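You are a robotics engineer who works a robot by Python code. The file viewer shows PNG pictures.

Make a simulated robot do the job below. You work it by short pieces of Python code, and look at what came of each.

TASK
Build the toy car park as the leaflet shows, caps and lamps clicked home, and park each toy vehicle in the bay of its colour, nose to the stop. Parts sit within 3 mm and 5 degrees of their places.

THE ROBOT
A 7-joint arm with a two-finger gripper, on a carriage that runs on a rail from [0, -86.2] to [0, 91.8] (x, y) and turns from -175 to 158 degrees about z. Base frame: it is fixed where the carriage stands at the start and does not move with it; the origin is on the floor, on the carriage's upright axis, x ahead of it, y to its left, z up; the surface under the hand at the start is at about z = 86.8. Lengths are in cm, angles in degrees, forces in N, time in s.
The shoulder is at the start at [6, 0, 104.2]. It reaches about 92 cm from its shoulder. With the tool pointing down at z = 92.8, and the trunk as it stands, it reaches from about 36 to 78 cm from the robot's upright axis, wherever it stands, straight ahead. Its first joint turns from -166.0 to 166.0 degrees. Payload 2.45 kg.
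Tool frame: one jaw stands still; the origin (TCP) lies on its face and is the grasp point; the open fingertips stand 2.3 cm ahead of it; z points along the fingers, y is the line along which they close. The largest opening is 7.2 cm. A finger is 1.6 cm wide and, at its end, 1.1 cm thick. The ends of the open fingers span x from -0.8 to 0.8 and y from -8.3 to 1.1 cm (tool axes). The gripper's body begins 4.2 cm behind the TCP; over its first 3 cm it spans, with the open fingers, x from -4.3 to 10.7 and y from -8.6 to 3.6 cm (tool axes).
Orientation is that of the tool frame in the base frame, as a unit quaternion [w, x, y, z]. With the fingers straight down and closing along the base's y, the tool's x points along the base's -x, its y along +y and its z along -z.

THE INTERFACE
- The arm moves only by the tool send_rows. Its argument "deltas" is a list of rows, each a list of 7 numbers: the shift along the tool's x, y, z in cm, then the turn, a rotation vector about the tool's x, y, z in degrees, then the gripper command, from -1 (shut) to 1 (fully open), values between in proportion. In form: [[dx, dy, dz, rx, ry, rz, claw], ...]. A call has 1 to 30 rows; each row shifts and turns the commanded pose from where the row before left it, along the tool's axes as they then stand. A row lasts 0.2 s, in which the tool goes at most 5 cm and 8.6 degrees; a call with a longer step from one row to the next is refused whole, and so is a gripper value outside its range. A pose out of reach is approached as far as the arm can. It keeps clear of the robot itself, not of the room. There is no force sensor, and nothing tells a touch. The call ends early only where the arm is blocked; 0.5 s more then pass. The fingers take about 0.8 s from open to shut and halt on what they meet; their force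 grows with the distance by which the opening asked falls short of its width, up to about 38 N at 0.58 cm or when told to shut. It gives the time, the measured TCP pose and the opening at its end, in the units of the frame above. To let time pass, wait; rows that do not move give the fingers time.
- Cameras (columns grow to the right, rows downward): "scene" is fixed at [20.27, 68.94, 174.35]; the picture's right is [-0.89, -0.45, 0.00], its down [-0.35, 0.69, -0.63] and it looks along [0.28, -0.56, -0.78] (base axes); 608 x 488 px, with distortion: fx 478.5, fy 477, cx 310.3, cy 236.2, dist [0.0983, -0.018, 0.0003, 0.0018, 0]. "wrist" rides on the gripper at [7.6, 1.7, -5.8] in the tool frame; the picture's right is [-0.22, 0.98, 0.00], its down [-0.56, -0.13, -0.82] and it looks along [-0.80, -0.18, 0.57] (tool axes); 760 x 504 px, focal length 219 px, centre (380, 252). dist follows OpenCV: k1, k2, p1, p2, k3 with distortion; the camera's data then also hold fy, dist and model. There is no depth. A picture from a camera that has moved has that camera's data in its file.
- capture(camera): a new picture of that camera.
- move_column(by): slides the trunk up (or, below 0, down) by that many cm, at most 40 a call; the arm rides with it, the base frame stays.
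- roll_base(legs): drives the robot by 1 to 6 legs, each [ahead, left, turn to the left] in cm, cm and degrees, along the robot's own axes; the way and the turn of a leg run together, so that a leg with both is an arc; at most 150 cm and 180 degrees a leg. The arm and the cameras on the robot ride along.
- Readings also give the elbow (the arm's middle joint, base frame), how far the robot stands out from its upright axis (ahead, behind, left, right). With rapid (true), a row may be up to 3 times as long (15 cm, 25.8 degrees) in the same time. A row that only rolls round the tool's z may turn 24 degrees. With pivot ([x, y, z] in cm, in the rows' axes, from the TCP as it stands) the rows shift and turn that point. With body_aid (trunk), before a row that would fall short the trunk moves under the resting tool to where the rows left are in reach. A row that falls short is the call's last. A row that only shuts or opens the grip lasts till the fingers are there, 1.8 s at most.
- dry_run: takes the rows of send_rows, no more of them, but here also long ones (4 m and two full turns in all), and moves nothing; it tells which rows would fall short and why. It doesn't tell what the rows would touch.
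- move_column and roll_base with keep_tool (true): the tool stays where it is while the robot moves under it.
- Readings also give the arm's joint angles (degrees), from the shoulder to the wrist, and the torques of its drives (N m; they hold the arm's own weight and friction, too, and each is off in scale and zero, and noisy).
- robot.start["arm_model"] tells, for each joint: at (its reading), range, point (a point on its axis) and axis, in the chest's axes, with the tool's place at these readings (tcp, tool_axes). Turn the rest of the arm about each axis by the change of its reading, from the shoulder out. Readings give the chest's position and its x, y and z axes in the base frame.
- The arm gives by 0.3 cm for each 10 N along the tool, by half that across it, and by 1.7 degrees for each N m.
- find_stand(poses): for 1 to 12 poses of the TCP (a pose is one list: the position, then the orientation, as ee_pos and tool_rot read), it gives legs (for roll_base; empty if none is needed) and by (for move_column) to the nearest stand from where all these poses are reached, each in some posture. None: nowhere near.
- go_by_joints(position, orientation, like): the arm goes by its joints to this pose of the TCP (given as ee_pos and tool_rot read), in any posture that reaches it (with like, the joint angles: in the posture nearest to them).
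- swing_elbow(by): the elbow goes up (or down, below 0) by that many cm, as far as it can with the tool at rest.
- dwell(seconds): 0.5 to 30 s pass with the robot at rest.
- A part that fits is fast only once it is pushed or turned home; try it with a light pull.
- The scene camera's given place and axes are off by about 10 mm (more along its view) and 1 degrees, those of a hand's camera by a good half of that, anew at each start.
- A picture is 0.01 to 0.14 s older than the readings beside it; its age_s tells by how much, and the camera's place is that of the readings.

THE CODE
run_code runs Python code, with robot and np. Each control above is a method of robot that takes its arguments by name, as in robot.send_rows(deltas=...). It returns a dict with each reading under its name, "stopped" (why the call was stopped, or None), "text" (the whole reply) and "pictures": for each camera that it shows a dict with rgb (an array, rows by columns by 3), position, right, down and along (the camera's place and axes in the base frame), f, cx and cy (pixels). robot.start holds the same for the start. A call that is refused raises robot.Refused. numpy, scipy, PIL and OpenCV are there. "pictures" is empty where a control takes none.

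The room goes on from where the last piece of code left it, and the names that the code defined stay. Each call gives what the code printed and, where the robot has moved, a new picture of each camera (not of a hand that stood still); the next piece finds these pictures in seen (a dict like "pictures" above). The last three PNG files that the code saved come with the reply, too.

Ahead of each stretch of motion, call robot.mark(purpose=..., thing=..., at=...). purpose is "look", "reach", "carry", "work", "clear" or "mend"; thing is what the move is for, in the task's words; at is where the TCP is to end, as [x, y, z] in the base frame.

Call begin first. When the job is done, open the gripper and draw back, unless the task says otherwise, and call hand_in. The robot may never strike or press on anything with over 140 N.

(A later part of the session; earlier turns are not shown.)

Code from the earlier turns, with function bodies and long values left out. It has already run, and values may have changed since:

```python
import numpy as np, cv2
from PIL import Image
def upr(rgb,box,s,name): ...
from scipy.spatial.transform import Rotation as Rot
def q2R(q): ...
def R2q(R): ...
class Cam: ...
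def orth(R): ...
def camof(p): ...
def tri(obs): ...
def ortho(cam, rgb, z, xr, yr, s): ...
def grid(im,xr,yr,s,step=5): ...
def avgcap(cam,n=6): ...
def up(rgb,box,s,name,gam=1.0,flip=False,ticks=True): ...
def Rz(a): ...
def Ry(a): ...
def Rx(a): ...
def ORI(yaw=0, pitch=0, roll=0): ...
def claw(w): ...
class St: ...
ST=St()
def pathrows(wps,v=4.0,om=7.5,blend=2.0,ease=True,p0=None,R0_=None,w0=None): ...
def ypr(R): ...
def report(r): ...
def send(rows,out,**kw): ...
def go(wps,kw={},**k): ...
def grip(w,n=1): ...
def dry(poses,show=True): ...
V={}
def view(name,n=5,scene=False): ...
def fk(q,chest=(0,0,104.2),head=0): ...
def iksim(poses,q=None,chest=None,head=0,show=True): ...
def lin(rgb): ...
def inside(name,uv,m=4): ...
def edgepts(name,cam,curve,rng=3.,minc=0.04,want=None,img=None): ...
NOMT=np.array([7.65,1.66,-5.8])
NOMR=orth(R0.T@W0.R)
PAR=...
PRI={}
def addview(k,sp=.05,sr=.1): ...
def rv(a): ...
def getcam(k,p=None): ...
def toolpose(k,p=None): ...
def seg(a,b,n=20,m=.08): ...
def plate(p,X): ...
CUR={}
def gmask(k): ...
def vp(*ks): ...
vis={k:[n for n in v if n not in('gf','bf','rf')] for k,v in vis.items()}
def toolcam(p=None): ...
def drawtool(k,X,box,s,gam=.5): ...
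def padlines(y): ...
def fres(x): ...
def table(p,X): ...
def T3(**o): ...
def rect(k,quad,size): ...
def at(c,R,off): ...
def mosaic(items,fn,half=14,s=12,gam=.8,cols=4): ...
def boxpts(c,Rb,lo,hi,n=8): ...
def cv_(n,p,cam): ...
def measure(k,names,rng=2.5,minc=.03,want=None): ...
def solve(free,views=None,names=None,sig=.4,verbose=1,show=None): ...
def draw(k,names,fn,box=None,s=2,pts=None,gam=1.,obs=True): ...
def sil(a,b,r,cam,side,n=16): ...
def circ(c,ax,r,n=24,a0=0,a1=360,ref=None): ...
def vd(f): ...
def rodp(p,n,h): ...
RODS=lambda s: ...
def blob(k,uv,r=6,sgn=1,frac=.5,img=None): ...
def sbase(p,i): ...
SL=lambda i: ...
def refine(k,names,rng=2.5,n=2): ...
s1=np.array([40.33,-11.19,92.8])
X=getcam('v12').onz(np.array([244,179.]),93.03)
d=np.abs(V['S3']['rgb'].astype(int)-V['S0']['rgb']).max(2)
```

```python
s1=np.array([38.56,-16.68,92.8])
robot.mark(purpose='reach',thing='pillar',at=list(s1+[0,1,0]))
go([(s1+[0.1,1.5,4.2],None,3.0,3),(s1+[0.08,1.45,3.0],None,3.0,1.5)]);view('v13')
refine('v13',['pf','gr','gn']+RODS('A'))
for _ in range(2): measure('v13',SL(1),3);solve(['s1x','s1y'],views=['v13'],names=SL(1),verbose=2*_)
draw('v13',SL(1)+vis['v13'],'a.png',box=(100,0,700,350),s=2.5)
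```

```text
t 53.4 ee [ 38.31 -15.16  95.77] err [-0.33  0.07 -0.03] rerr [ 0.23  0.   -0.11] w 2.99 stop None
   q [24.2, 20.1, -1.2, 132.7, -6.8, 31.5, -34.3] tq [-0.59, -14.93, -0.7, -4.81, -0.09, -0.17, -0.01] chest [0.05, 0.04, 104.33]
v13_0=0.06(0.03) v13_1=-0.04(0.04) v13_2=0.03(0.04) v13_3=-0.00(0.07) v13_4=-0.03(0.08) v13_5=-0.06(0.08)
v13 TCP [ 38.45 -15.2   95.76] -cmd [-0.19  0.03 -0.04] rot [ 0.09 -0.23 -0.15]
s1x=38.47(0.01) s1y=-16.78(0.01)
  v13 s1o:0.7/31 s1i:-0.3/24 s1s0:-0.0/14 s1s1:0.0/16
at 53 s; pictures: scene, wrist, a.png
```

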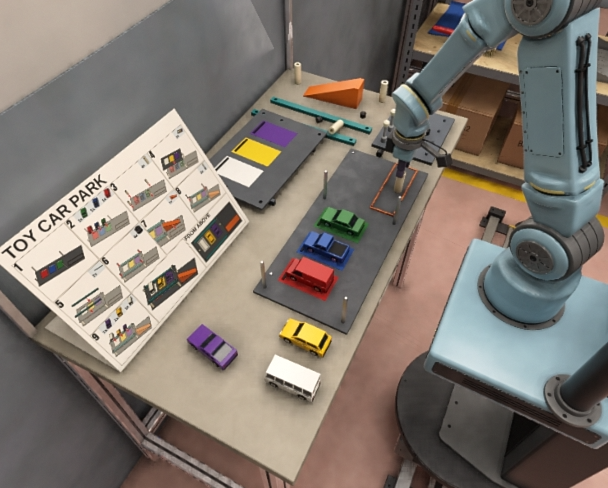

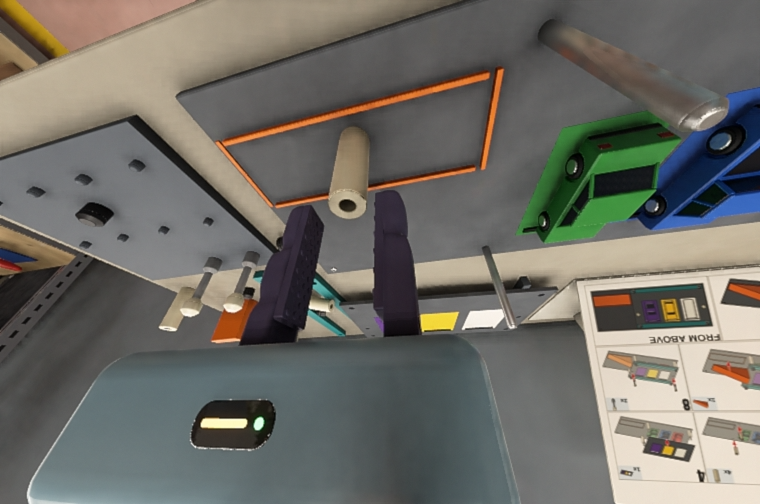

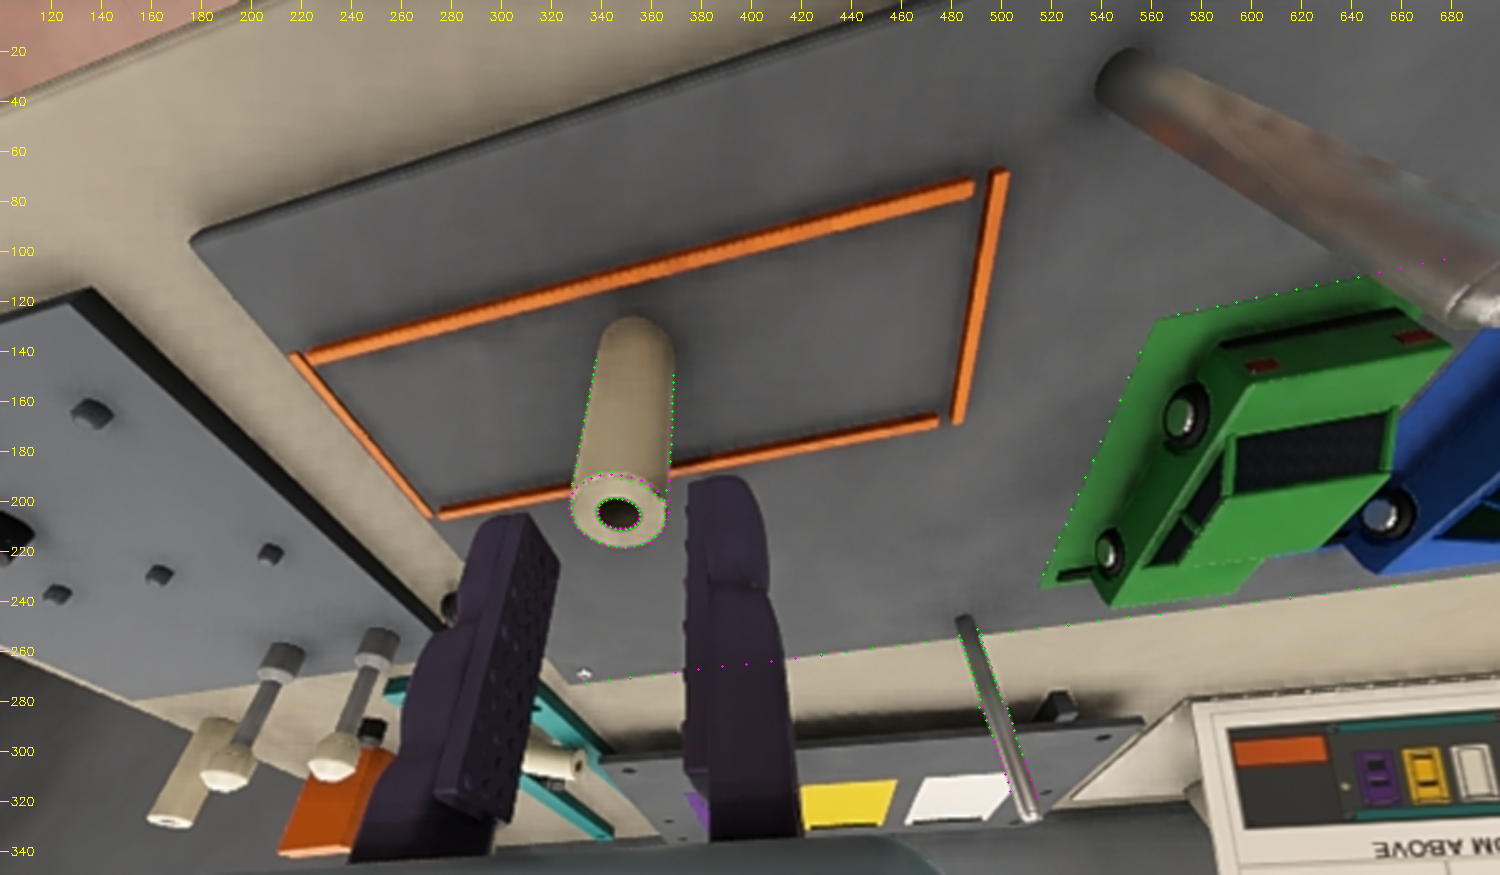

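```python
go([((38.64,-15.45,93.8),None,2.8,2),((38.64,-15.73,92.8),None,2.5,1)])
grip(1.4);view('g4',3)
robot.mark(purpose='carry',thing='pillar',at=[35.43,23.75,92.85])
go([((38.64,-15.73,98),None,None,2.5),((38.6,-12,104),None),((35.6,20,104),None),((35.55,23.75,103.5),None),((35.55,23.75,102.6),None,None,1.5)]);view('v14',scene=True)
def tooloff(p,cam):
    Rt=cam.R@(rv([p['we3'],p['we4'],p['we5']])@NOMR).T; return cam.pos-Rt@(NOMT+[p['we0'],p['we1'],p['we2']]),Rt
def inhand(p,cam,X):
    tp,Rt=tooloff(p,cam);return np.asarray(X,float)@Rt.T+tp
# held cylinder: h0..h2 = centre of its free end in the tool frame, ha/hb tilt, axis HAX (toward the free end)
PAR.update(h0=0.,h1=-.95,h2=6.0,ha=0.,hb=0.,hr=1.0,hp=0.)
def haxis(p): return rv([p['ha'],p['hb'],0])@Ry(p['hp'])@np.array([0,0,1.])
def hend(p): return np.array([p['h0'],p['h1'],p['h2']])
HS=[.3,3.0]
for sd in(1,-1): CUR['hs%d'%(sd>0)]=vd(lambda p,cam,sd=sd: sil(inhand(p,cam,hend(p)-HS[0]*haxis(p)),inhand(p,cam,hend(p)-HS[1]*haxis(p)),p['hr'],cam,sd,20))
def nearcirc(c,ax,r,cam,half=70,n=20,sgn=1): return circ(c,ax,r,n,-half,half,ref=sgn*(cam.pos-c))
CUR['hend']=vd(lambda p,cam: nearcirc(inhand(p,cam,hend(p)),tooloff(p,cam)[1]@haxis(p),p['hr'],cam))
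CUR['htop']=vd(lambda p,cam: circ(inhand(p,cam,hend(p)-p['sL']*haxis(p)),tooloff(p,cam)[1]@haxis(p),p['sri'],24))
addview('v14',.08,.12)
draw('v14',['hs0','hs1','hend','htop','rn','rl','pl','pf','pn']+RODS('BD'),'a.png',box=(150,0,600,330),s=3)
```

```text
t 55.0 ee [ 38.49 -15.72  92.84] err [-0.15  0.01  0.04] rerr [ 0.23  0.   -0.11] w 2.49 stop None
   q [25.1, 24.6, -0.9, 133.4, -5.0, 25.6, -33.6] tq [-0.07, -15.86, -0.58, -4.24, -0.07, -0.11, -0.04] chest [0.05, 0.04, 104.33]
t 55.6 ee [ 38.48 -15.72  92.85] err [-0.16  0.01  0.05] rerr [ 0.23  0.   -0.11] w 1.84 stop None
   q [25.0, 24.6, -0.9, 133.3, -5.0, 25.6, -33.6] tq [-0.32, -15.85, -0.35, -4.29, -0.01, -0.09, -0.01] chest [0.05, 0.04, 104.33]
t 59.1 ee [ 35.45  23.69 102.62] err [-0.1  -0.06  0.02] rerr [ 0.23  0.   -0.23] w 1.76 stop None
   q [-22.0, 15.0, 19.8, 124.7, -20.1, 48.0, 34.4] tq [0.04, -14.01, 0.59, -5.91, 0.03, -0.05, -0.08] chest [0.04, 0.04, 104.33]
at 59 s; pictures: scene, wrist, a.png
```

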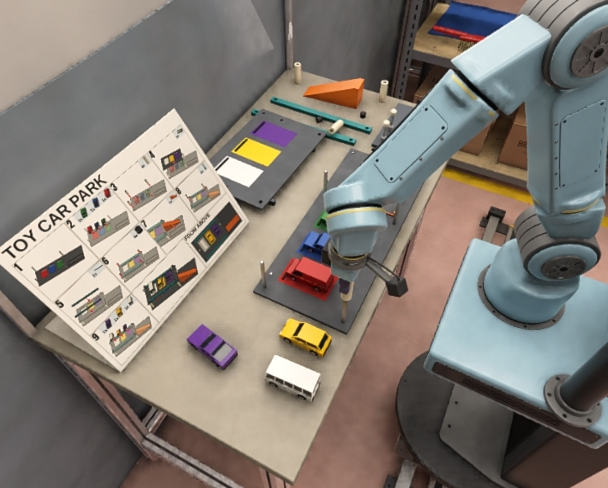

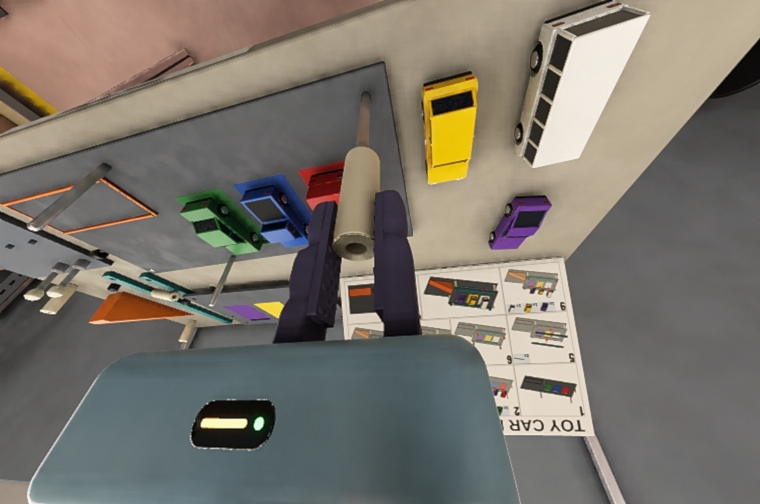

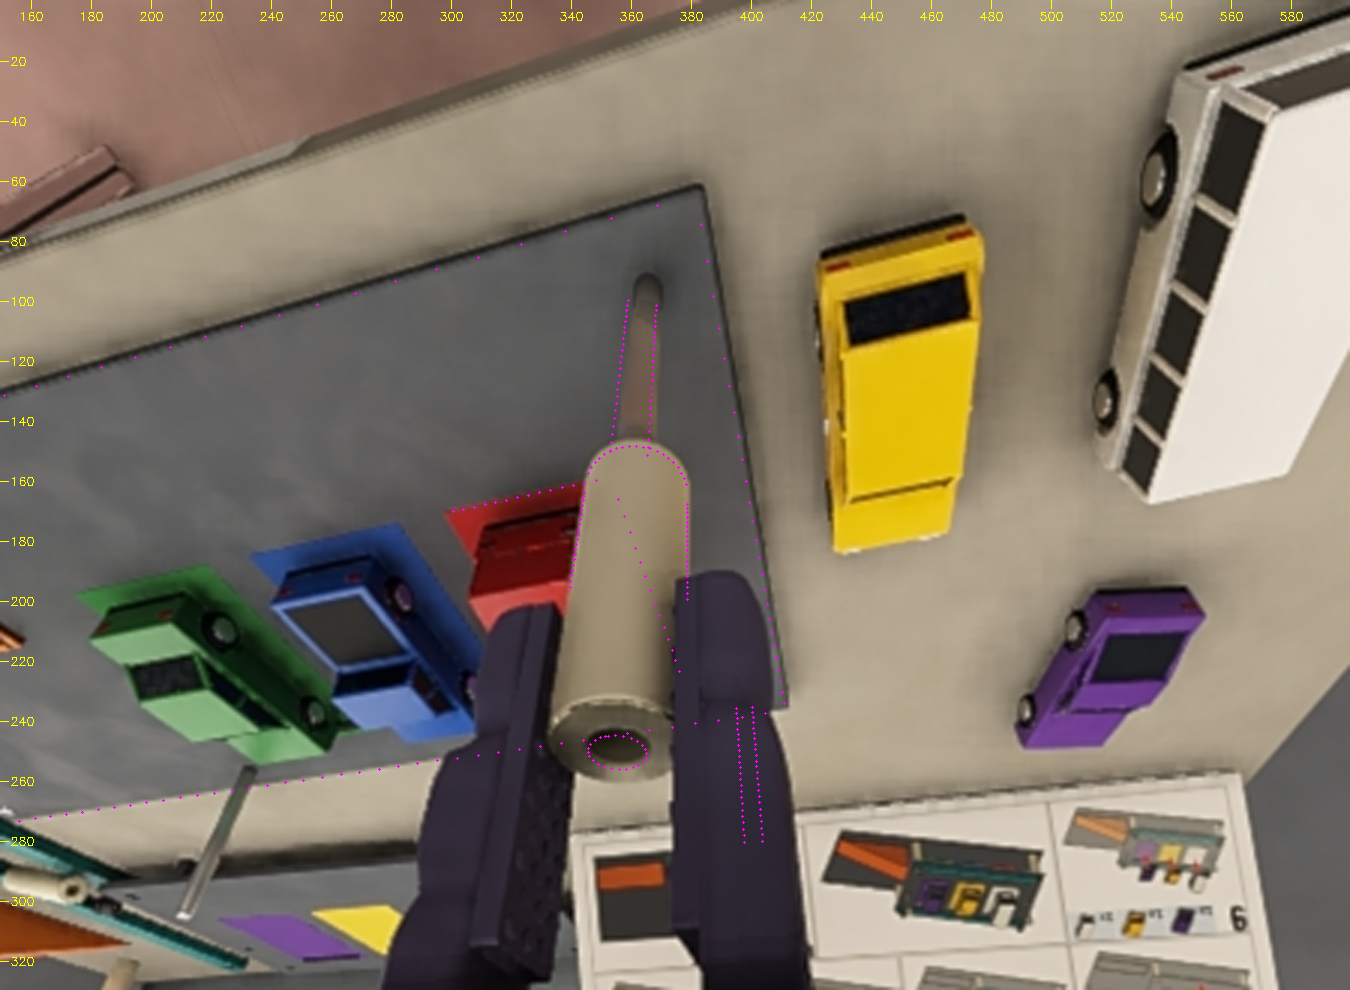

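```python
refine('g4',['pf','gr','gn','pr']+RODS('AC'))
refine('v14',['rn','bn','gn','gr','plb','pf','pnb','tn','tl']+RODS('ACD'),3)
HP=['h0','h1','h2','ha','hb']
PRI['h2']=(toolpose('g4')[0][2]-86.81,.05);PRI['ha']=(0,1);PRI['hb']=(0,1)
HN=['hs0','hs1','hend','htop']
for _ in range(2):
    measure('v14',HN,3 if _==0 else 2);solve(HP,views=['v14'],names=HN,verbose=2*_)
def heldworld(k):
    c=getcam(k);return inhand(PAR,c,hend(PAR)),tooloff(PAR,c)[1]@haxis(PAR)
print(heldworld('v14'),rodp(PAR,'D',8.9)); print(heldworld('g4'))
draw('v14',HN+vis['v14'],'a.png',box=(310,80,420,280),s=6)
```

```text
g4_0=0.10(0.03) g4_1=0.01(0.04) g4_2=-0.01(0.05) g4_3=-0.05(0.08) g4_4=0.04(0.09) g4_5=-0.02(0.09)
g4 TCP [ 38.58 -15.52  92.79] -cmd [-0.06  0.21 -0.01] rot [ 0.14 -0.09 -0.04]
v14_0=-0.00(0.02) v14_1=-0.16(0.01) v14_2=0.05(0.03) v14_3=-0.00(0.03) v14_4=-0.06(0.06) v14_5=0.03(0.02)
v14 TCP [ 35.46  23.78 102.55] -cmd [-0.09  0.03 -0.05] rot [ 0.15 -0.09 -0.06]
h0=0.15(0.02) h1=-0.88(0.01) h2=5.93(0.03) ha=0.26(0.16) hb=-0.87(0.28)
  v14 hs0:0.1/13 hs1:-0.2/20 hend:-0.0/20 htop:0.0/24
(array([35.32, 22.91, 96.62]), array([ 0.02, -0.  , -1.  ])) [35.43 22.78 95.71]
(array([ 38.44, -16.39,  86.86]), array([ 0.02, -0.  , -1.  ]))
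at 59 s; pictures: a.png
```

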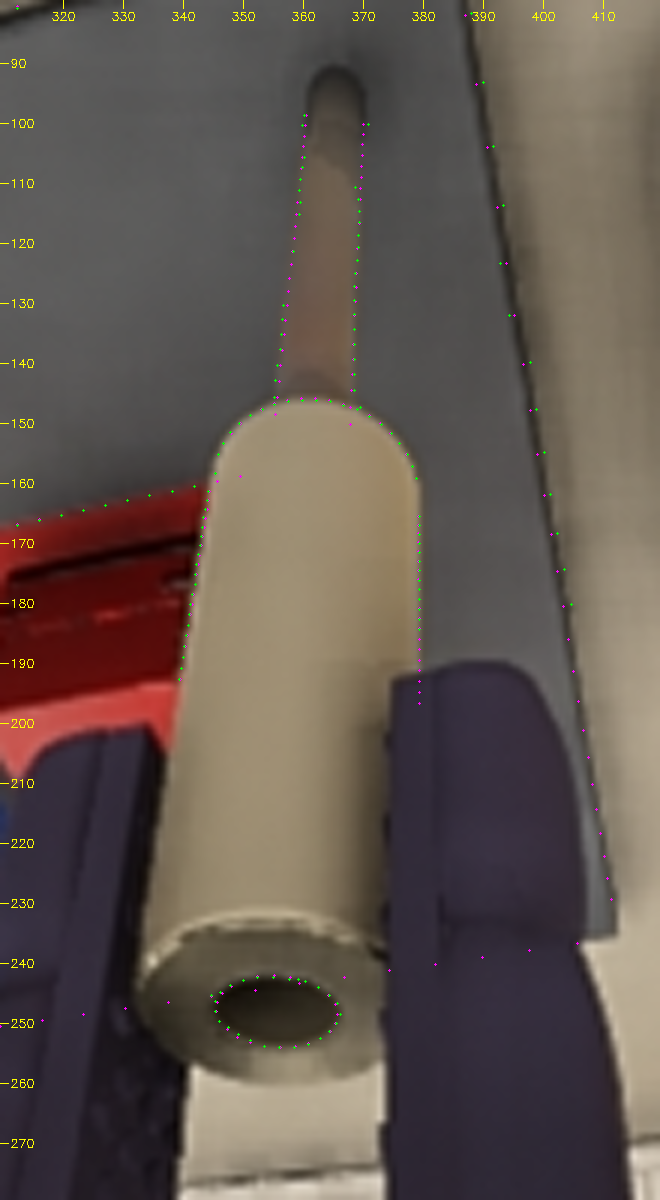

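```python
p=ST.p+[.08,-.13,0]
go([(p+[0,0,-.5],None,None,.6),(p+[0,0,-2.2],None,None,.6)]);view('v15',3)
refine('v15',['rn','bn','gn','gr','plb','pf','pnb','tn','tl']+RODS('ACD'),3)
for _ in range(2):
    measure('v15',HN,3 if _==0 else 2);solve(HP,views=['v15'],names=HN,verbose=2*_)
print(heldworld('v15'))
```

```text
t 60.7 ee [ 35.56  23.68 100.33] err [-0.07  0.06 -0.07] rerr [ 0.23  0.   -0.11] w 1.76 stop None
   q [-22.6, 17.3, 18.9, 126.3, -20.3, 43.5, 36.8] tq [-0.39, -13.91, 0.49, -5.47, 0.0, -0.02, -0.04] chest [0.05, 0.04, 104.33]
v15_0=-0.09(0.02) v15_1=-0.13(0.01) v15_2=-0.01(0.03) v15_3=0.03(0.03) v15_4=-0.04(0.06) v15_5=0.05(0.02)
v15 TCP [ 35.57  23.64 100.36] -cmd [-0.06  0.02 -0.04] rot [ 0.19 -0.09 -0.09]
h0=0.15(0.02) h1=-0.88(0.01) h2=5.93(0.03) ha=0.29(0.15) hb=-0.85(0.28)
  v15 hs0:0.1/13 hs1:-0.2/20 hend:-0.0/20 htop:0.0/24
(array([35.43, 22.78, 94.43]), array([ 0.02, -0.  , -1.  ]))
at 61 s; pictures: scene, wrist
```

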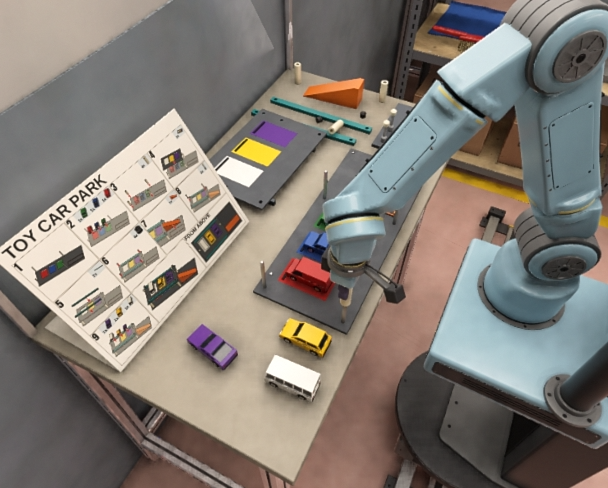

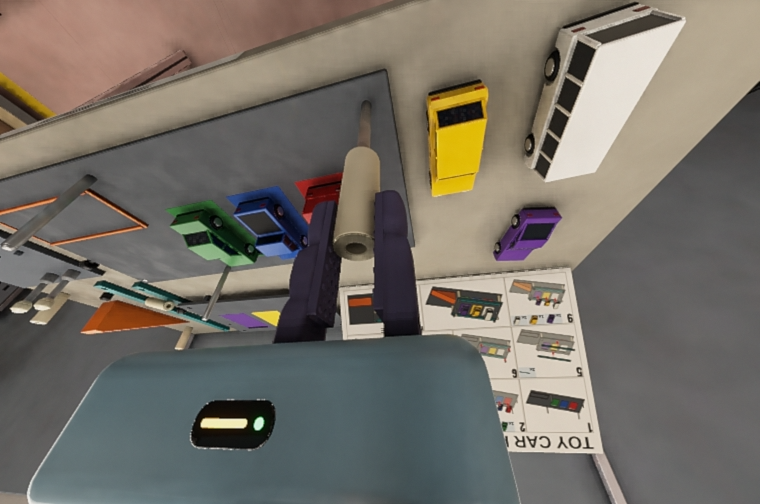

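```python
p=ST.p.copy()
go([((p[0]+.03,p[1],94),None,None,2.2),((p[0]+.04,p[1],92.8),None,None,.8)])
robot.mark(purpose='clear',thing='pillar',at=[p[0],p[1]+.3,100])
grip(2.9)
s2=np.array([55.95,-50.57,92.05])
go([((p[0],p[1]+.3,93.5),None,None,1),((p[0],p[1]+.3,99.5),None,3.0,3)]);view('v16',3)
robot.mark(purpose='reach',thing='pillar',at=list(s2+[0,1,0]))
go([((38,18,102),None),((49,-26,102),None)]);view('v17')
go([((55,-46,100),None),(s2+[0.05,1.45,5],None,3.0,3),(s2+[0.05,1.45,3.2],None,3.0,1.5)]);view('v18')
Image.fromarray(V['v16']['rgb']).save('a.png');Image.fromarray(cv2.resize(V['v17']['rgb'],None,fx=2,fy=2,interpolation=cv2.INTER_CUBIC)).save('b.png')
```

```text
t 62.4 ee [35.54 23.76 92.82] err [-0.13  0.14  0.02] rerr [ 0.    0.   -0.11] w 1.76 stop None
   q [-27.0, 26.6, 14.1, 130.1, -22.3, 28.5, 46.3] tq [-0.15, -16.47, 0.4, -4.26, -0.1, -0.07, -0.02] chest [0.05, 0.04, 104.33]
t 63.0 ee [35.54 23.77 92.81] err [-0.13  0.15  0.01] rerr [ 0.11  0.   -0.11] w 2.86 stop None
   q [-27.1, 26.6, 14.1, 130.1, -22.3, 28.5, 46.3] tq [-0.16, -16.06, 0.41, -4.37, 0.0, 0.09, -0.05] chest [0.05, 0.04, 104.33]
t 64.6 ee [35.53 23.94 99.57] err [-0.1   0.02  0.07] rerr [ 0.   -0.11 -0.23] w 2.99 stop None
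   q [-23.8, 18.3, 18.0, 126.6, -20.3, 41.9, 38.1] tq [-0.13, -13.89, 0.45, -5.5, -0.01, -0.06, -0.05] chest [0.05, 0.04, 104.33]
t 68.3 ee [ 48.9  -25.84 102.06] err [-0.1   0.16  0.06] rerr [ 0.11 -0.11 -0.23] w 2.99 stop None
   q [35.4, 28.6, 5.7, 101.5, -18.9, 58.4, -43.8] tq [-0.23, -19.75, -0.16, -7.29, -0.08, -0.24, -0.04] chest [0.05, 0.05, 104.27]
t 70.8 ee [ 55.61 -49.1   95.27] err [-0.39  0.02  0.02] rerr [ 0.11 -0.23 -0.23] w 2.99 stop None
   q [45.7, 62.5, 2.8, 45.1, -27.4, 86.0, -68.5] tq [0.04, -29.95, -0.29, -7.8, 0.01, -0.27, -0.05] chest [0.05, 0.04, 104.27]
at 71 s; pictures: scene, wrist, a.png, b.png
```

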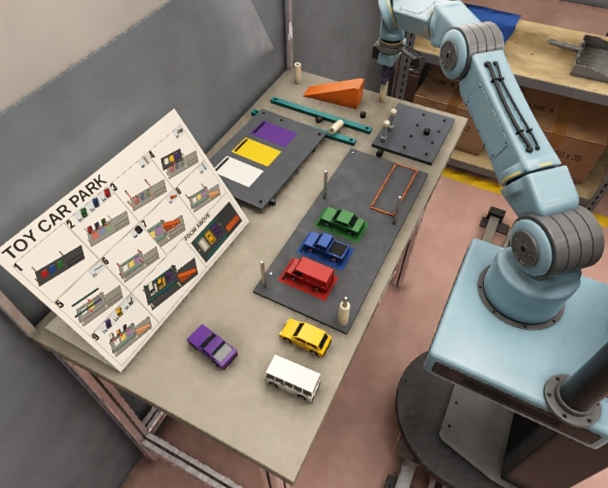

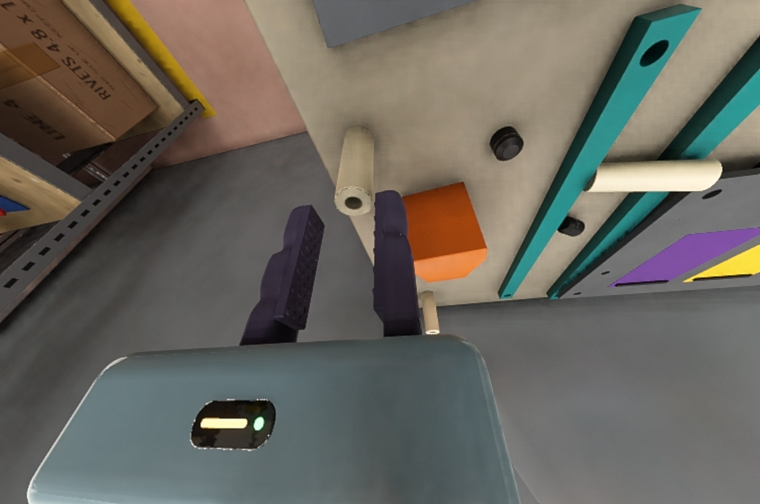

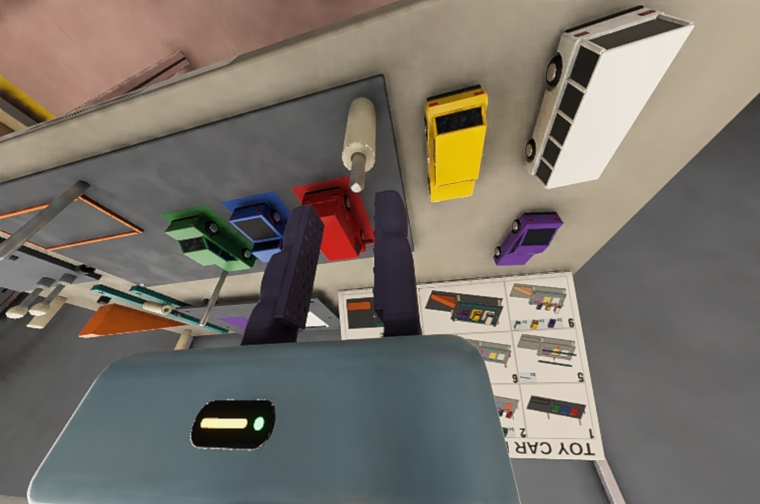

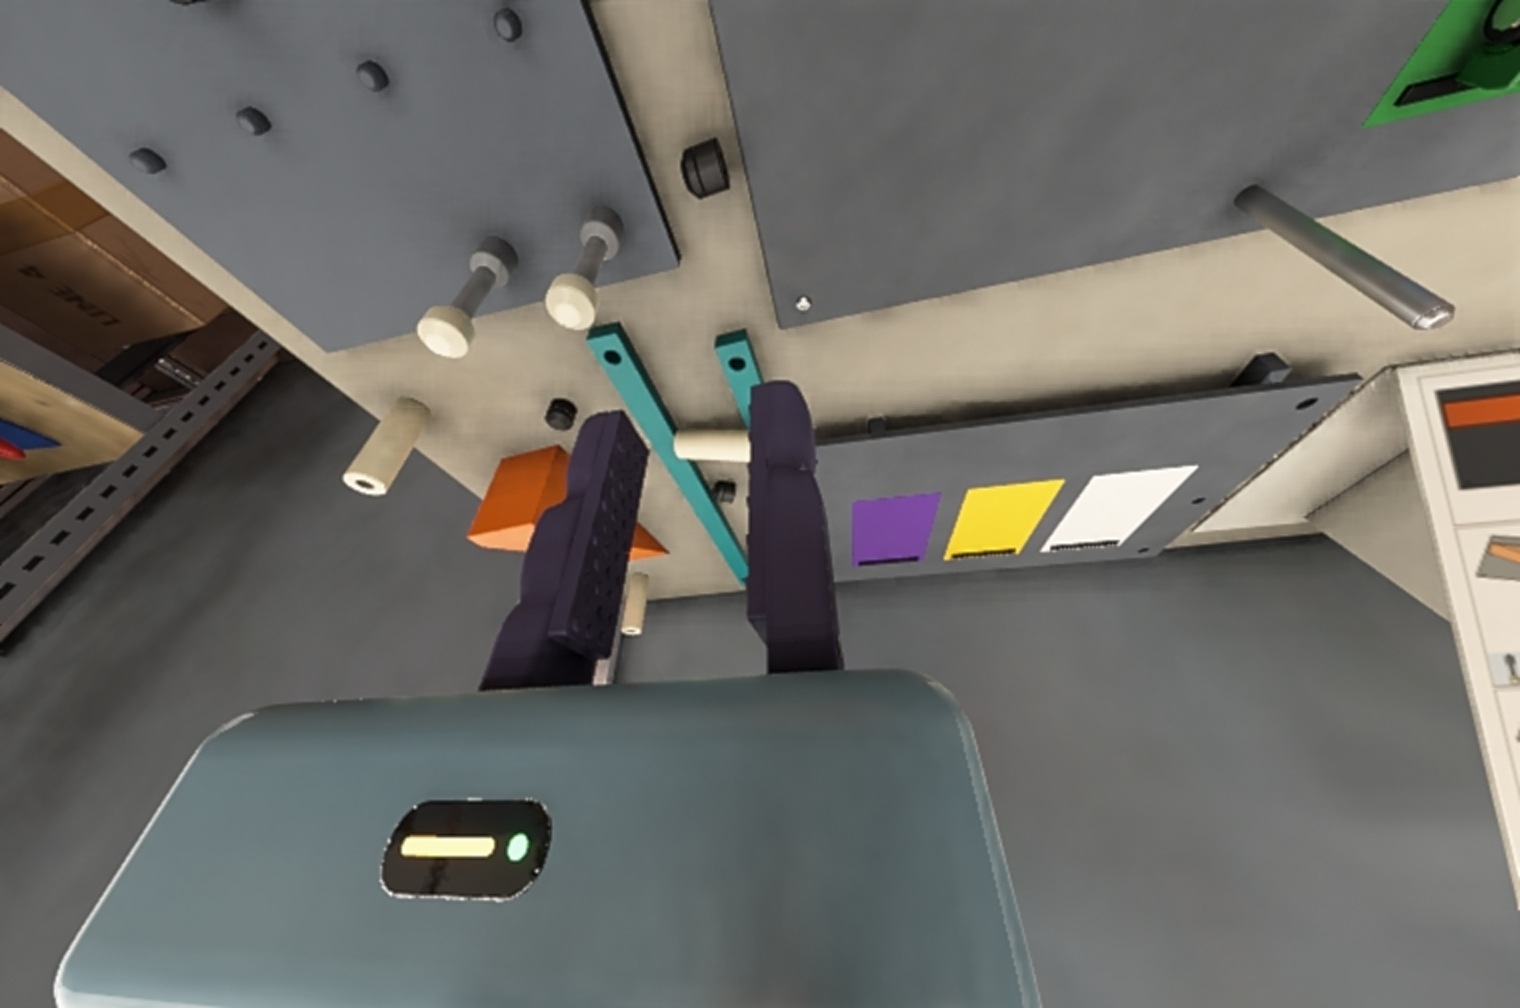

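```python
addview('v18',.08,.12);refine('v17',['pf','pr','gf','gr','tr']+RODS('A'))
def relsleeve(k,i,names=None):
    names=names or SL(i)
    for _ in range(3): measure(k,names,(5,3,2)[_]);solve(['s%dx'%i,'s%dy'%i,'sL'],views=[k],names=names,verbose=2*(_==2))
    top=sbase(PAR,i)+[0,0,PAR['sL']];PAR['sL']=6.2
    tp,tR=toolpose(k);print('top',top,'rel',top-tp);return top-tp
X=getcam('v18').onz(np.array([354,202.]),92.25);print(X);PAR['s2x'],PAR['s2y']=X[:2]
rel=relsleeve('v18',2)
draw('v18',SL(2),'a.png',box=(300,100,420,240),s=6)
```

```text
v17_0=0.07(0.03) v17_1=-0.04(0.02) v17_2=0.03(0.02) v17_3=-0.07(0.03) v17_4=0.14(0.06) v17_5=-0.04(0.05)
v17 TCP [ 48.86 -25.94 101.94] -cmd [-0.14  0.06 -0.06] rot [ 0.06  0.04 -0.18]
[ 55.9  -50.42  92.25]
s2x=55.84(0.04) s2y=-50.45(0.02) sL=6.27(0.04)
  v18 s2o:0.0/21 s2i:-0.5/24 s2s0:-0.0/13 s2s1:0.0/16
top [ 55.84 -50.45  92.32] rel [ 0.15 -1.32 -3.05]
at 71 s; pictures: a.png
```

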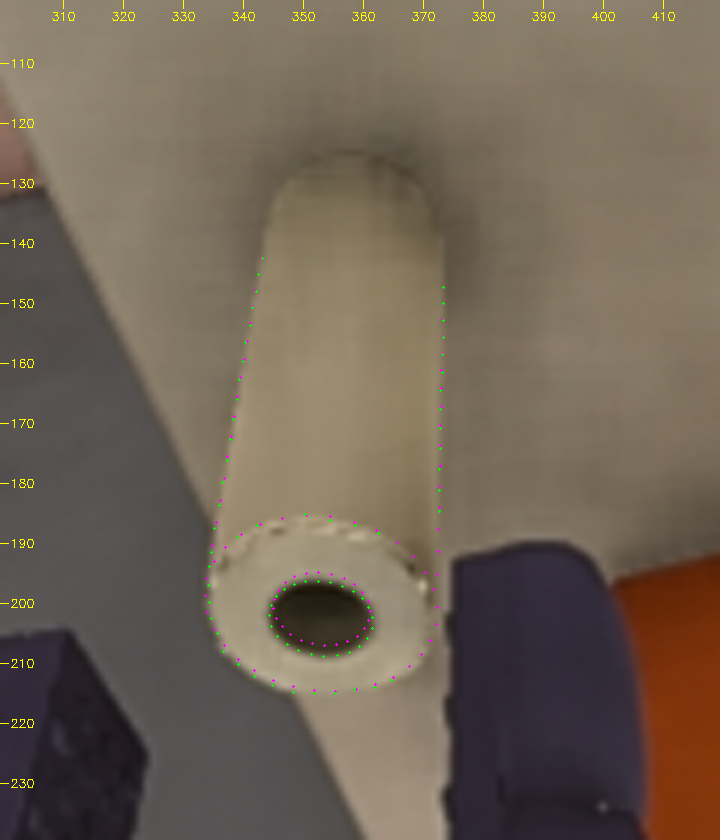

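```python
p=ST.p.copy()
go([(p+[.18,-.03,-2.2],None,2.8,2),(p+[.18,-.3,-3.25],None,2.5,1)])
grip(1.4);view('g5',3)
robot.mark(purpose='carry',thing='pillar',at=[53.43,23.7,92.85])
p=ST.p.copy()
go([(p+[0,0,4],None,None,2.5),((55,-43,104),None),((53.5,18,104.3),None),((53.55,23.66,103.6),None),((53.55,23.66,102.5),None,None,1.5)],v=4.5);view('v19')
refine('v19',['rf','rl','plb','pf','tl']+RODS('AB'),3)
PRI['h2']=(6.0,.1);PRI['ha']=(0,.5);PRI['hb']=(0,.5);PAR.update(h0=0.05,h2=6.,ha=0,hb=0)
for _ in range(3):
    measure('v19',HN,(4,3,2)[_]);solve(HP,views=['v19'],names=HN,verbose=2*(_==2))
print(heldworld('v19'),rodp(PAR,'B',8.9))
draw('v19',HN+vis['v19'],'a.png',box=(280,80,440,280),s=6)
```

```text
t 72.3 ee [ 55.83 -49.36  91.96] err [-0.35  0.06 -0.04] rerr [ 0.11 -0.23 -0.23] w 2.46 stop None
   q [45.8, 65.3, 3.0, 44.8, -26.5, 82.8, -67.2] tq [-0.45, -30.14, -0.27, -8.04, -0.04, -0.24, -0.03] chest [0.05, 0.04, 104.27]
t 73.0 ee [ 55.84 -49.35  91.95] err [-0.34  0.07 -0.05] rerr [ 0.11 -0.23 -0.23] w 1.77 stop None
   q [45.8, 65.3, 3.0, 44.8, -26.5, 82.8, -67.2] tq [-0.05, -30.35, -0.25, -8.21, -0.06, -0.15, -0.03] chest [0.05, 0.04, 104.27]
t 77.9 ee [ 53.43  23.69 102.54] err [-0.12  0.03  0.04] rerr [ 0.11 -0.23 -0.23] w 1.77 stop None
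   q [-19.6, 32.0, 10.1, 94.6, -23.6, 62.9, 15.3] tq [-0.33, -21.68, 0.52, -6.93, -0.06, 0.03, -0.05] chest [0.04, 0.04, 104.28]
v19_0=-0.05(0.03) v19_1=-0.02(0.02) v19_2=-0.01(0.03) v19_3=0.10(0.04) v19_4=0.08(0.07) v19_5=-0.03(0.02)
v19 TCP [ 53.43  23.66 102.43] -cmd [-0.12 -0.   -0.07] rot [ 0.22 -0.1  -0.14]
h0=0.06(0.02) h1=-0.88(0.01) h2=5.96(0.04) ha=-0.29(0.17) hb=0.47(0.30)
  v19 hs0:-0.1/12 hs1:0.3/20 hend:0.1/17 htop:0.2/24
(array([53.38, 22.8 , 96.46]), array([-0.01,  0.01, -1.  ])) [53.43 22.8  95.71]
at 78 s; pictures: scene, wrist, a.png
```

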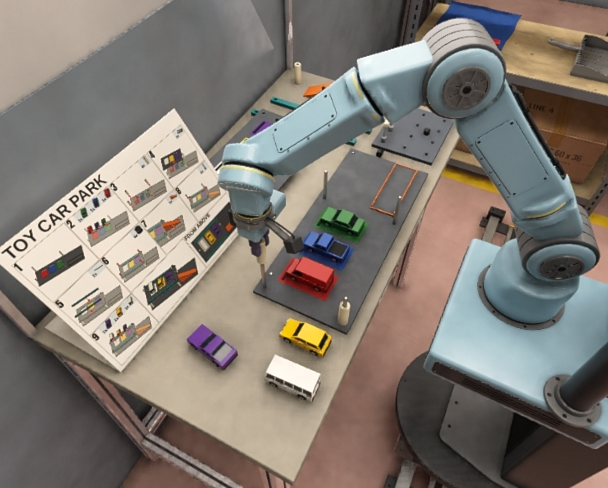

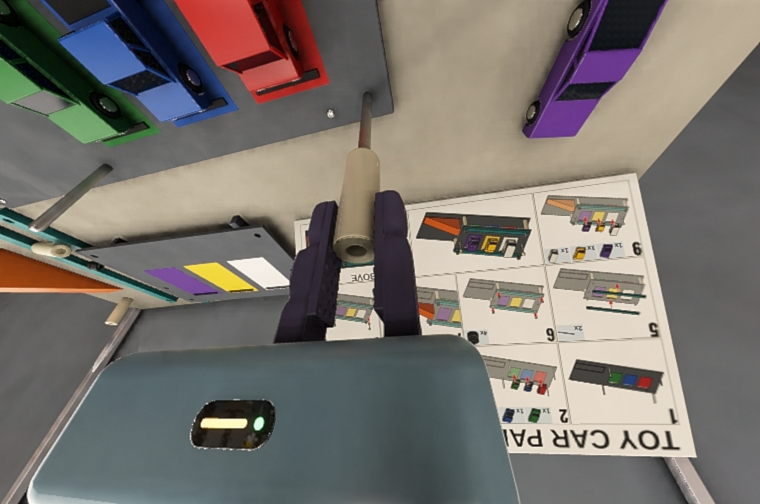

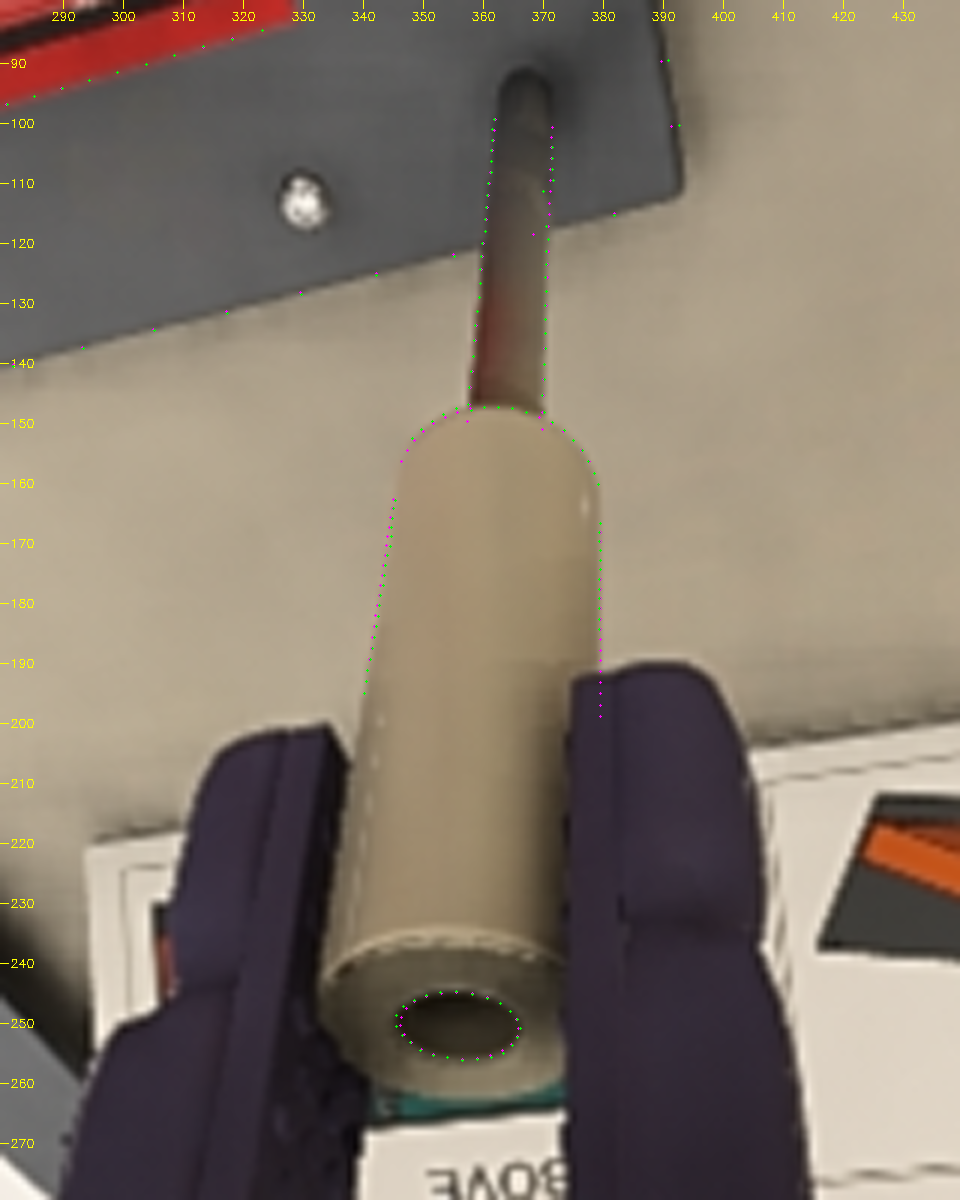

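```python
p=ST.p+[.04,0,0]
go([(p+[0,0,-1.6],None,None,.7),((p[0],p[1],94),None,None,2.2),((p[0],p[1],92.8),None,None,.8)])
robot.mark(purpose='clear',thing='pillar',at=[p[0],p[1]+.3,100])
grip(2.9)
go([((p[0],p[1]+.3,93.5),None,None,1),((p[0],p[1]+.3,100),None,3.0,3)]);view('v20',3)
refine('v18',['tr'],3) if False else None
e1=T3(v0=(325.3,190.5),v1=(200,252.7),S0=(331,130),v19=(65,251))
mosaic([(k,getcam(k).proj(e1)) for k in('v0','v1','v13','v19','v11','v14','S0','v18')],'a.png',half=16,s=10)
up(V['v18']['rgb'],(480,100,760,260),5,'b.png',gam=.7)
```

```text
t 79.9 ee [53.52 23.63 92.81] err [-0.07 -0.03  0.01] rerr [ 0.11 -0.23 -0.23] w 1.77 stop None
   q [-19.6, 40.1, 10.1, 99.4, -22.3, 47.9, 22.4] tq [-0.27, -22.82, 0.67, -5.71, 0.04, -0.06, -0.03] chest [0.05, 0.04, 104.25]
t 80.5 ee [53.51 23.65 92.81] err [-0.08 -0.01  0.01] rerr [ 0.11 -0.23 -0.23] w 2.89 stop None
   q [-19.6, 40.1, 10.1, 99.4, -22.3, 47.9, 22.4] tq [0.24, -22.44, 0.58, -6.25, -0.12, 0.08, -0.07] chest [0.05, 0.05, 104.25]
t 82.1 ee [53.5  23.96 99.96] err [-0.09  0.   -0.04] rerr [-0.11  0.11 -0.11] w 2.96 stop None
   q [-19.5, 34.3, 10.7, 95.5, -23.8, 59.8, 17.4] tq [-0.25, -21.29, 0.71, -6.82, -0.05, -0.11, -0.04] chest [0.05, 0.04, 104.25]
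[ 62.44 -28.69  88.19] [array([-0.5,  0.2]), array([ 1. , -0.3]), array([-0.5,  0.1]), array([-2.3,  0. ])]
at 82 s; pictures: scene, wrist, a.png, b.png
```

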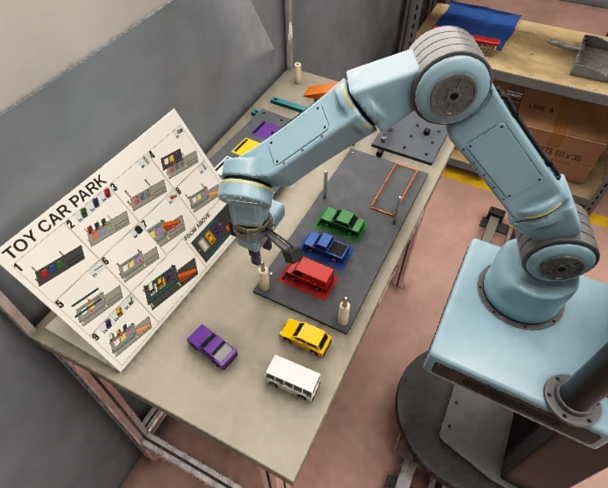

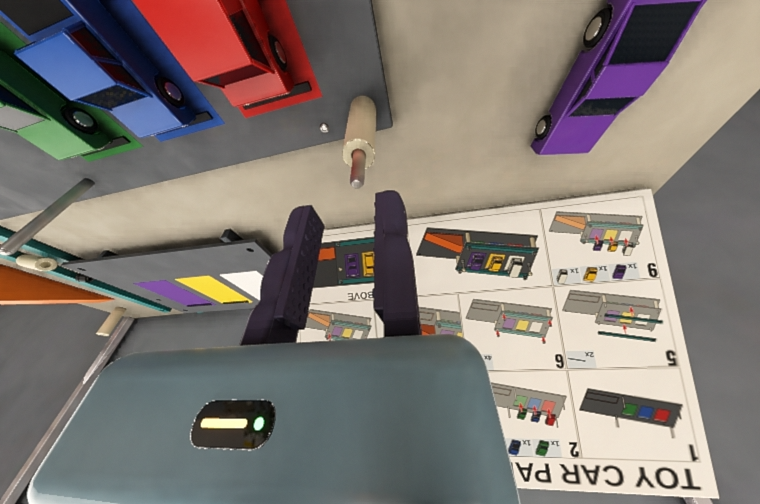

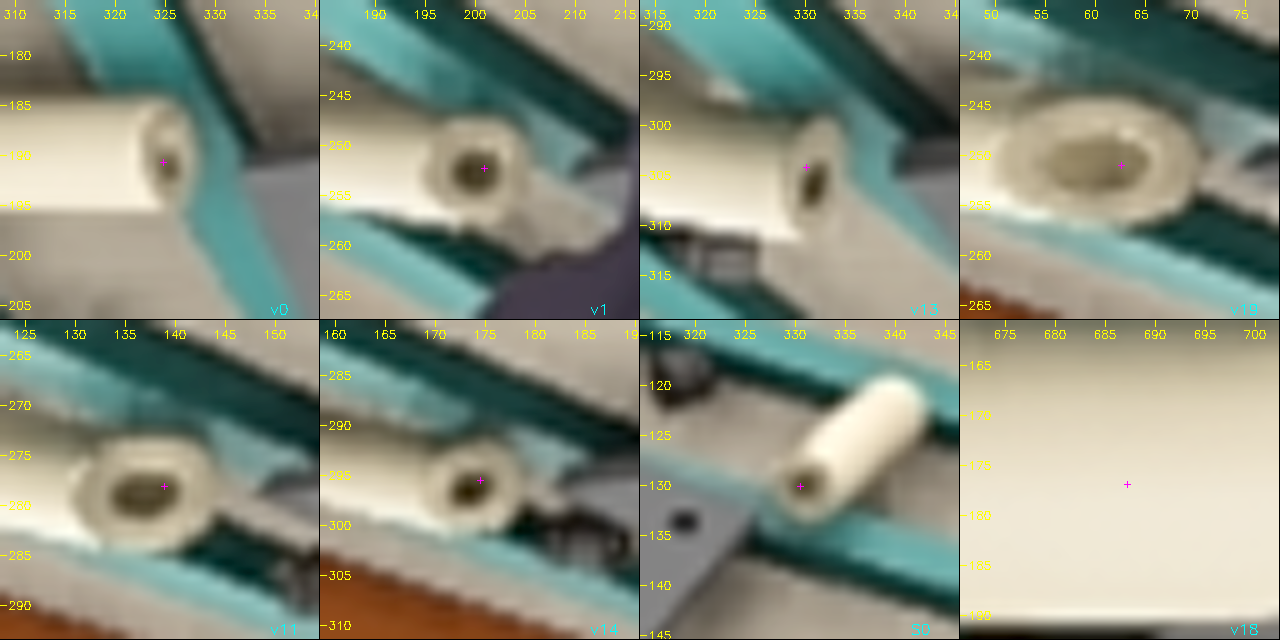

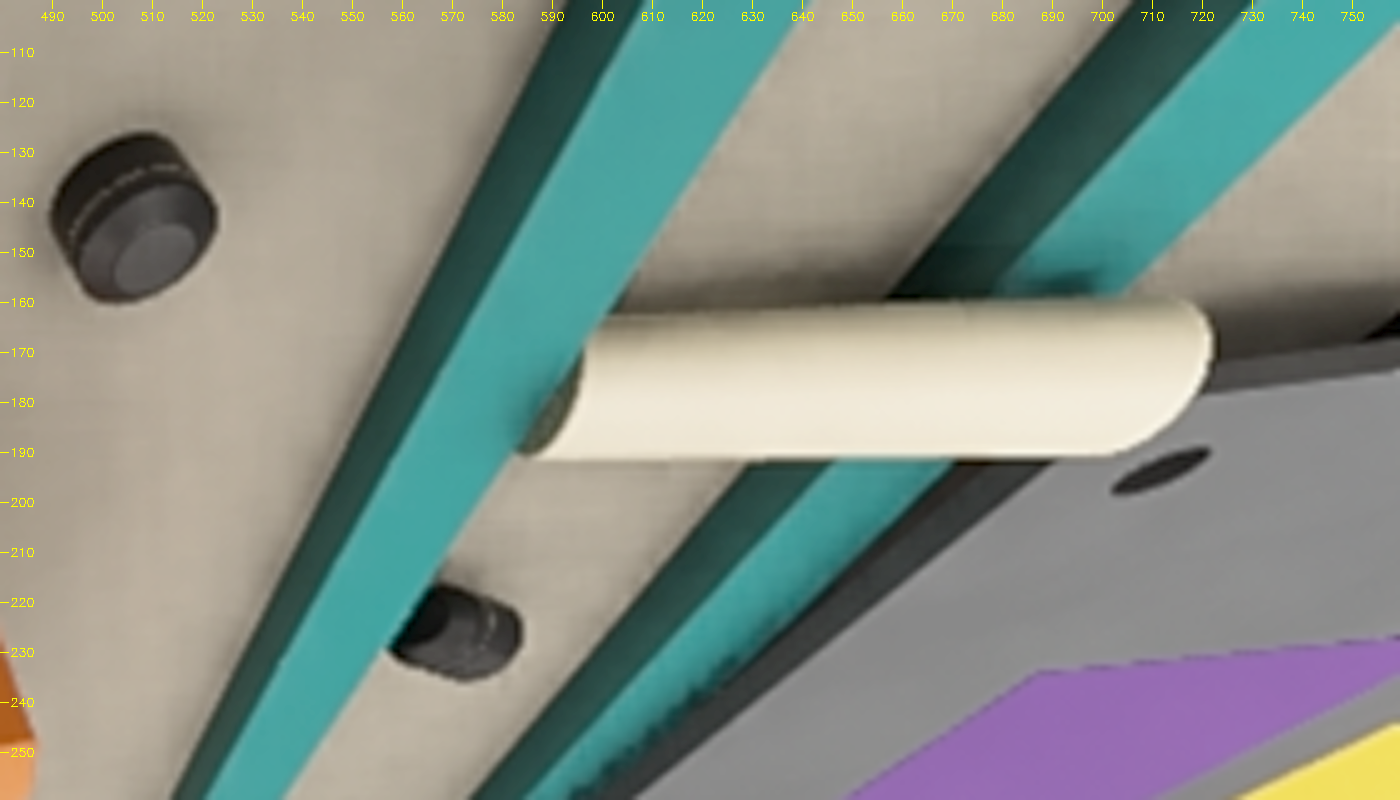

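```python
def dirv(az,el): az,el=np.radians([az,el]);return np.array([np.cos(az)*np.cos(el),np.sin(az)*np.cos(el),np.sin(el)])
PAR.update(c0=62.1,c1=-31.9,c2=87.65,caz=83.,cel=12.)
cC=lambda p:np.array([p['c0'],p['c1'],p['c2']]);cA=lambda p:dirv(p['caz'],p['cel'])
for sd in(1,-1): CUR['cs%d'%(sd>0)]=vd(lambda p,cam,sd=sd: sil(cC(p)-2.4*cA(p),cC(p)+2.6*cA(p),1.0,cam,sd,16))
CUR['ce']=vd(lambda p,cam: nearcirc(cC(p)+3.1*cA(p),cA(p),1.,cam,70,14,sgn=-1 if (cam.pos-cC(p))@cA(p)>3.1 else 1))
CUR['cf']=vd(lambda p,cam: nearcirc(cC(p)-3.1*cA(p),cA(p),1.,cam,60,14))
CUR['ci']=lambda p: circ(cC(p)+3.1*cA(p),cA(p),.43,16)
# rails
def railT(p,i,X): return np.asarray(X,float)@Rz(p['r%da'%i]).T+[p['r%dx'%i],p['r%dy'%i],p['pz']-p['pth']]
a1=T3(v0=(309.3,158),v17=(368.5,182),S0=(350.5,139));a2=T3(v0=(266.3,155.5),v17=(306.5,178.7),S0=(366.5,127.5),v18=(654,54))
b1=T3(v0=(365.5,255.5),S0=(255.5,111.5));b2=T3(v0=(335.5,254.3),S0=(275,98.5))
for i,a,b in((1,a1,b1),(2,a2,b2)):
    PAR['r%dx'%i],PAR['r%dy'%i]=((a+b)/2)[:2];PAR['r%da'%i]=np.degrees(np.arctan2(b[1]-a[1],b[0]-a[0]));print(np.linalg.norm(a-b),PAR['r%da'%i])
h=[T3(v0=(343.3,196.7),S0=(319,133.7),v12=(318,298.3),v18=(711.5,193.5)),T3(v0=(509,174),S0=(260.5,201.5),v12=(500.7,284),v17=(653,201.5)),T3(v0=(365,251),S0=(263,112.8),v13=(367,328)),T3(v0=(359,236.3),S0=(281,119.7),v12=(340.5,320.5)),T3(v12=(486,308),v17=(599,250.5),v13=(538,308)) ,T3(v12=(477.5,321),v17=(572,275),v13=(517,316.5))]
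mosaic([(k,getcam(k).proj(X)) for X in h for k in('v0','v12','v17','S0')],'a.png',half=10,s=10,cols=8)
CN=['cs0','cs1','ce','cf','ci']
Image.fromarray(np.vstack([draw('v18',CN,None,box=(560,140,760,215),s=6),draw('v0',CN,None,box=(280,170,380,215),s=12)])).save('b.png')
```

```text
[ 56.42 -28.77  87.33] [array([0.3, 0.4]), array([-0.2, -0.2]), array([0.2, 0.1])]
[ 54.48 -35.27  87.35] [array([0.5, 0.3]), array([-0.4, -0.1]), array([0.1, 0.1]), array([0.1, 0. ])]
[ 85.54 -27.45  87.29] [array([ 0.2, -0.6]), array([-0.1, -0.6])]
[ 83.53 -35.27  87.25] [array([-0.,  0.]), array([0., 0.])]
29.151366376539016 2.59233743080126
29.05629413413451 0.000728166794017418
[ 64.5  -25.8   88.26] [array([0.4, 0.1]), array([0.1, 0. ]), array([-0.3,  0.2]), array([-0.6, -0.4])]
[65.9   3.13 88.23] [array([-0.5, -0.5]), array([-0.3, -0.3]), array([0.3, 0.1]), array([ 0.6, -0.2])]
[ 83.66 -27.94  86.75] [array([-3. , -1.5]), array([-0.9,  0.7]), array([2.1, 2. ])]
[ 76.59 -26.45  88.17] [array([0.3, 0.2]), array([ 0.1, -0.1]), array([-0.2, -0.3])]
[76.46  4.19 87.58] [array([ 7.4, -3.1]), array([ 7.1, -3. ]), array([-13.1,   4.9])]
[84.85  3.67 87.13] [array([ 5.2, -4.2]), array([ 2.5, -3.6]), array([-7.4,  7.1])]
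at 82 s; pictures: a.png, b.png
```

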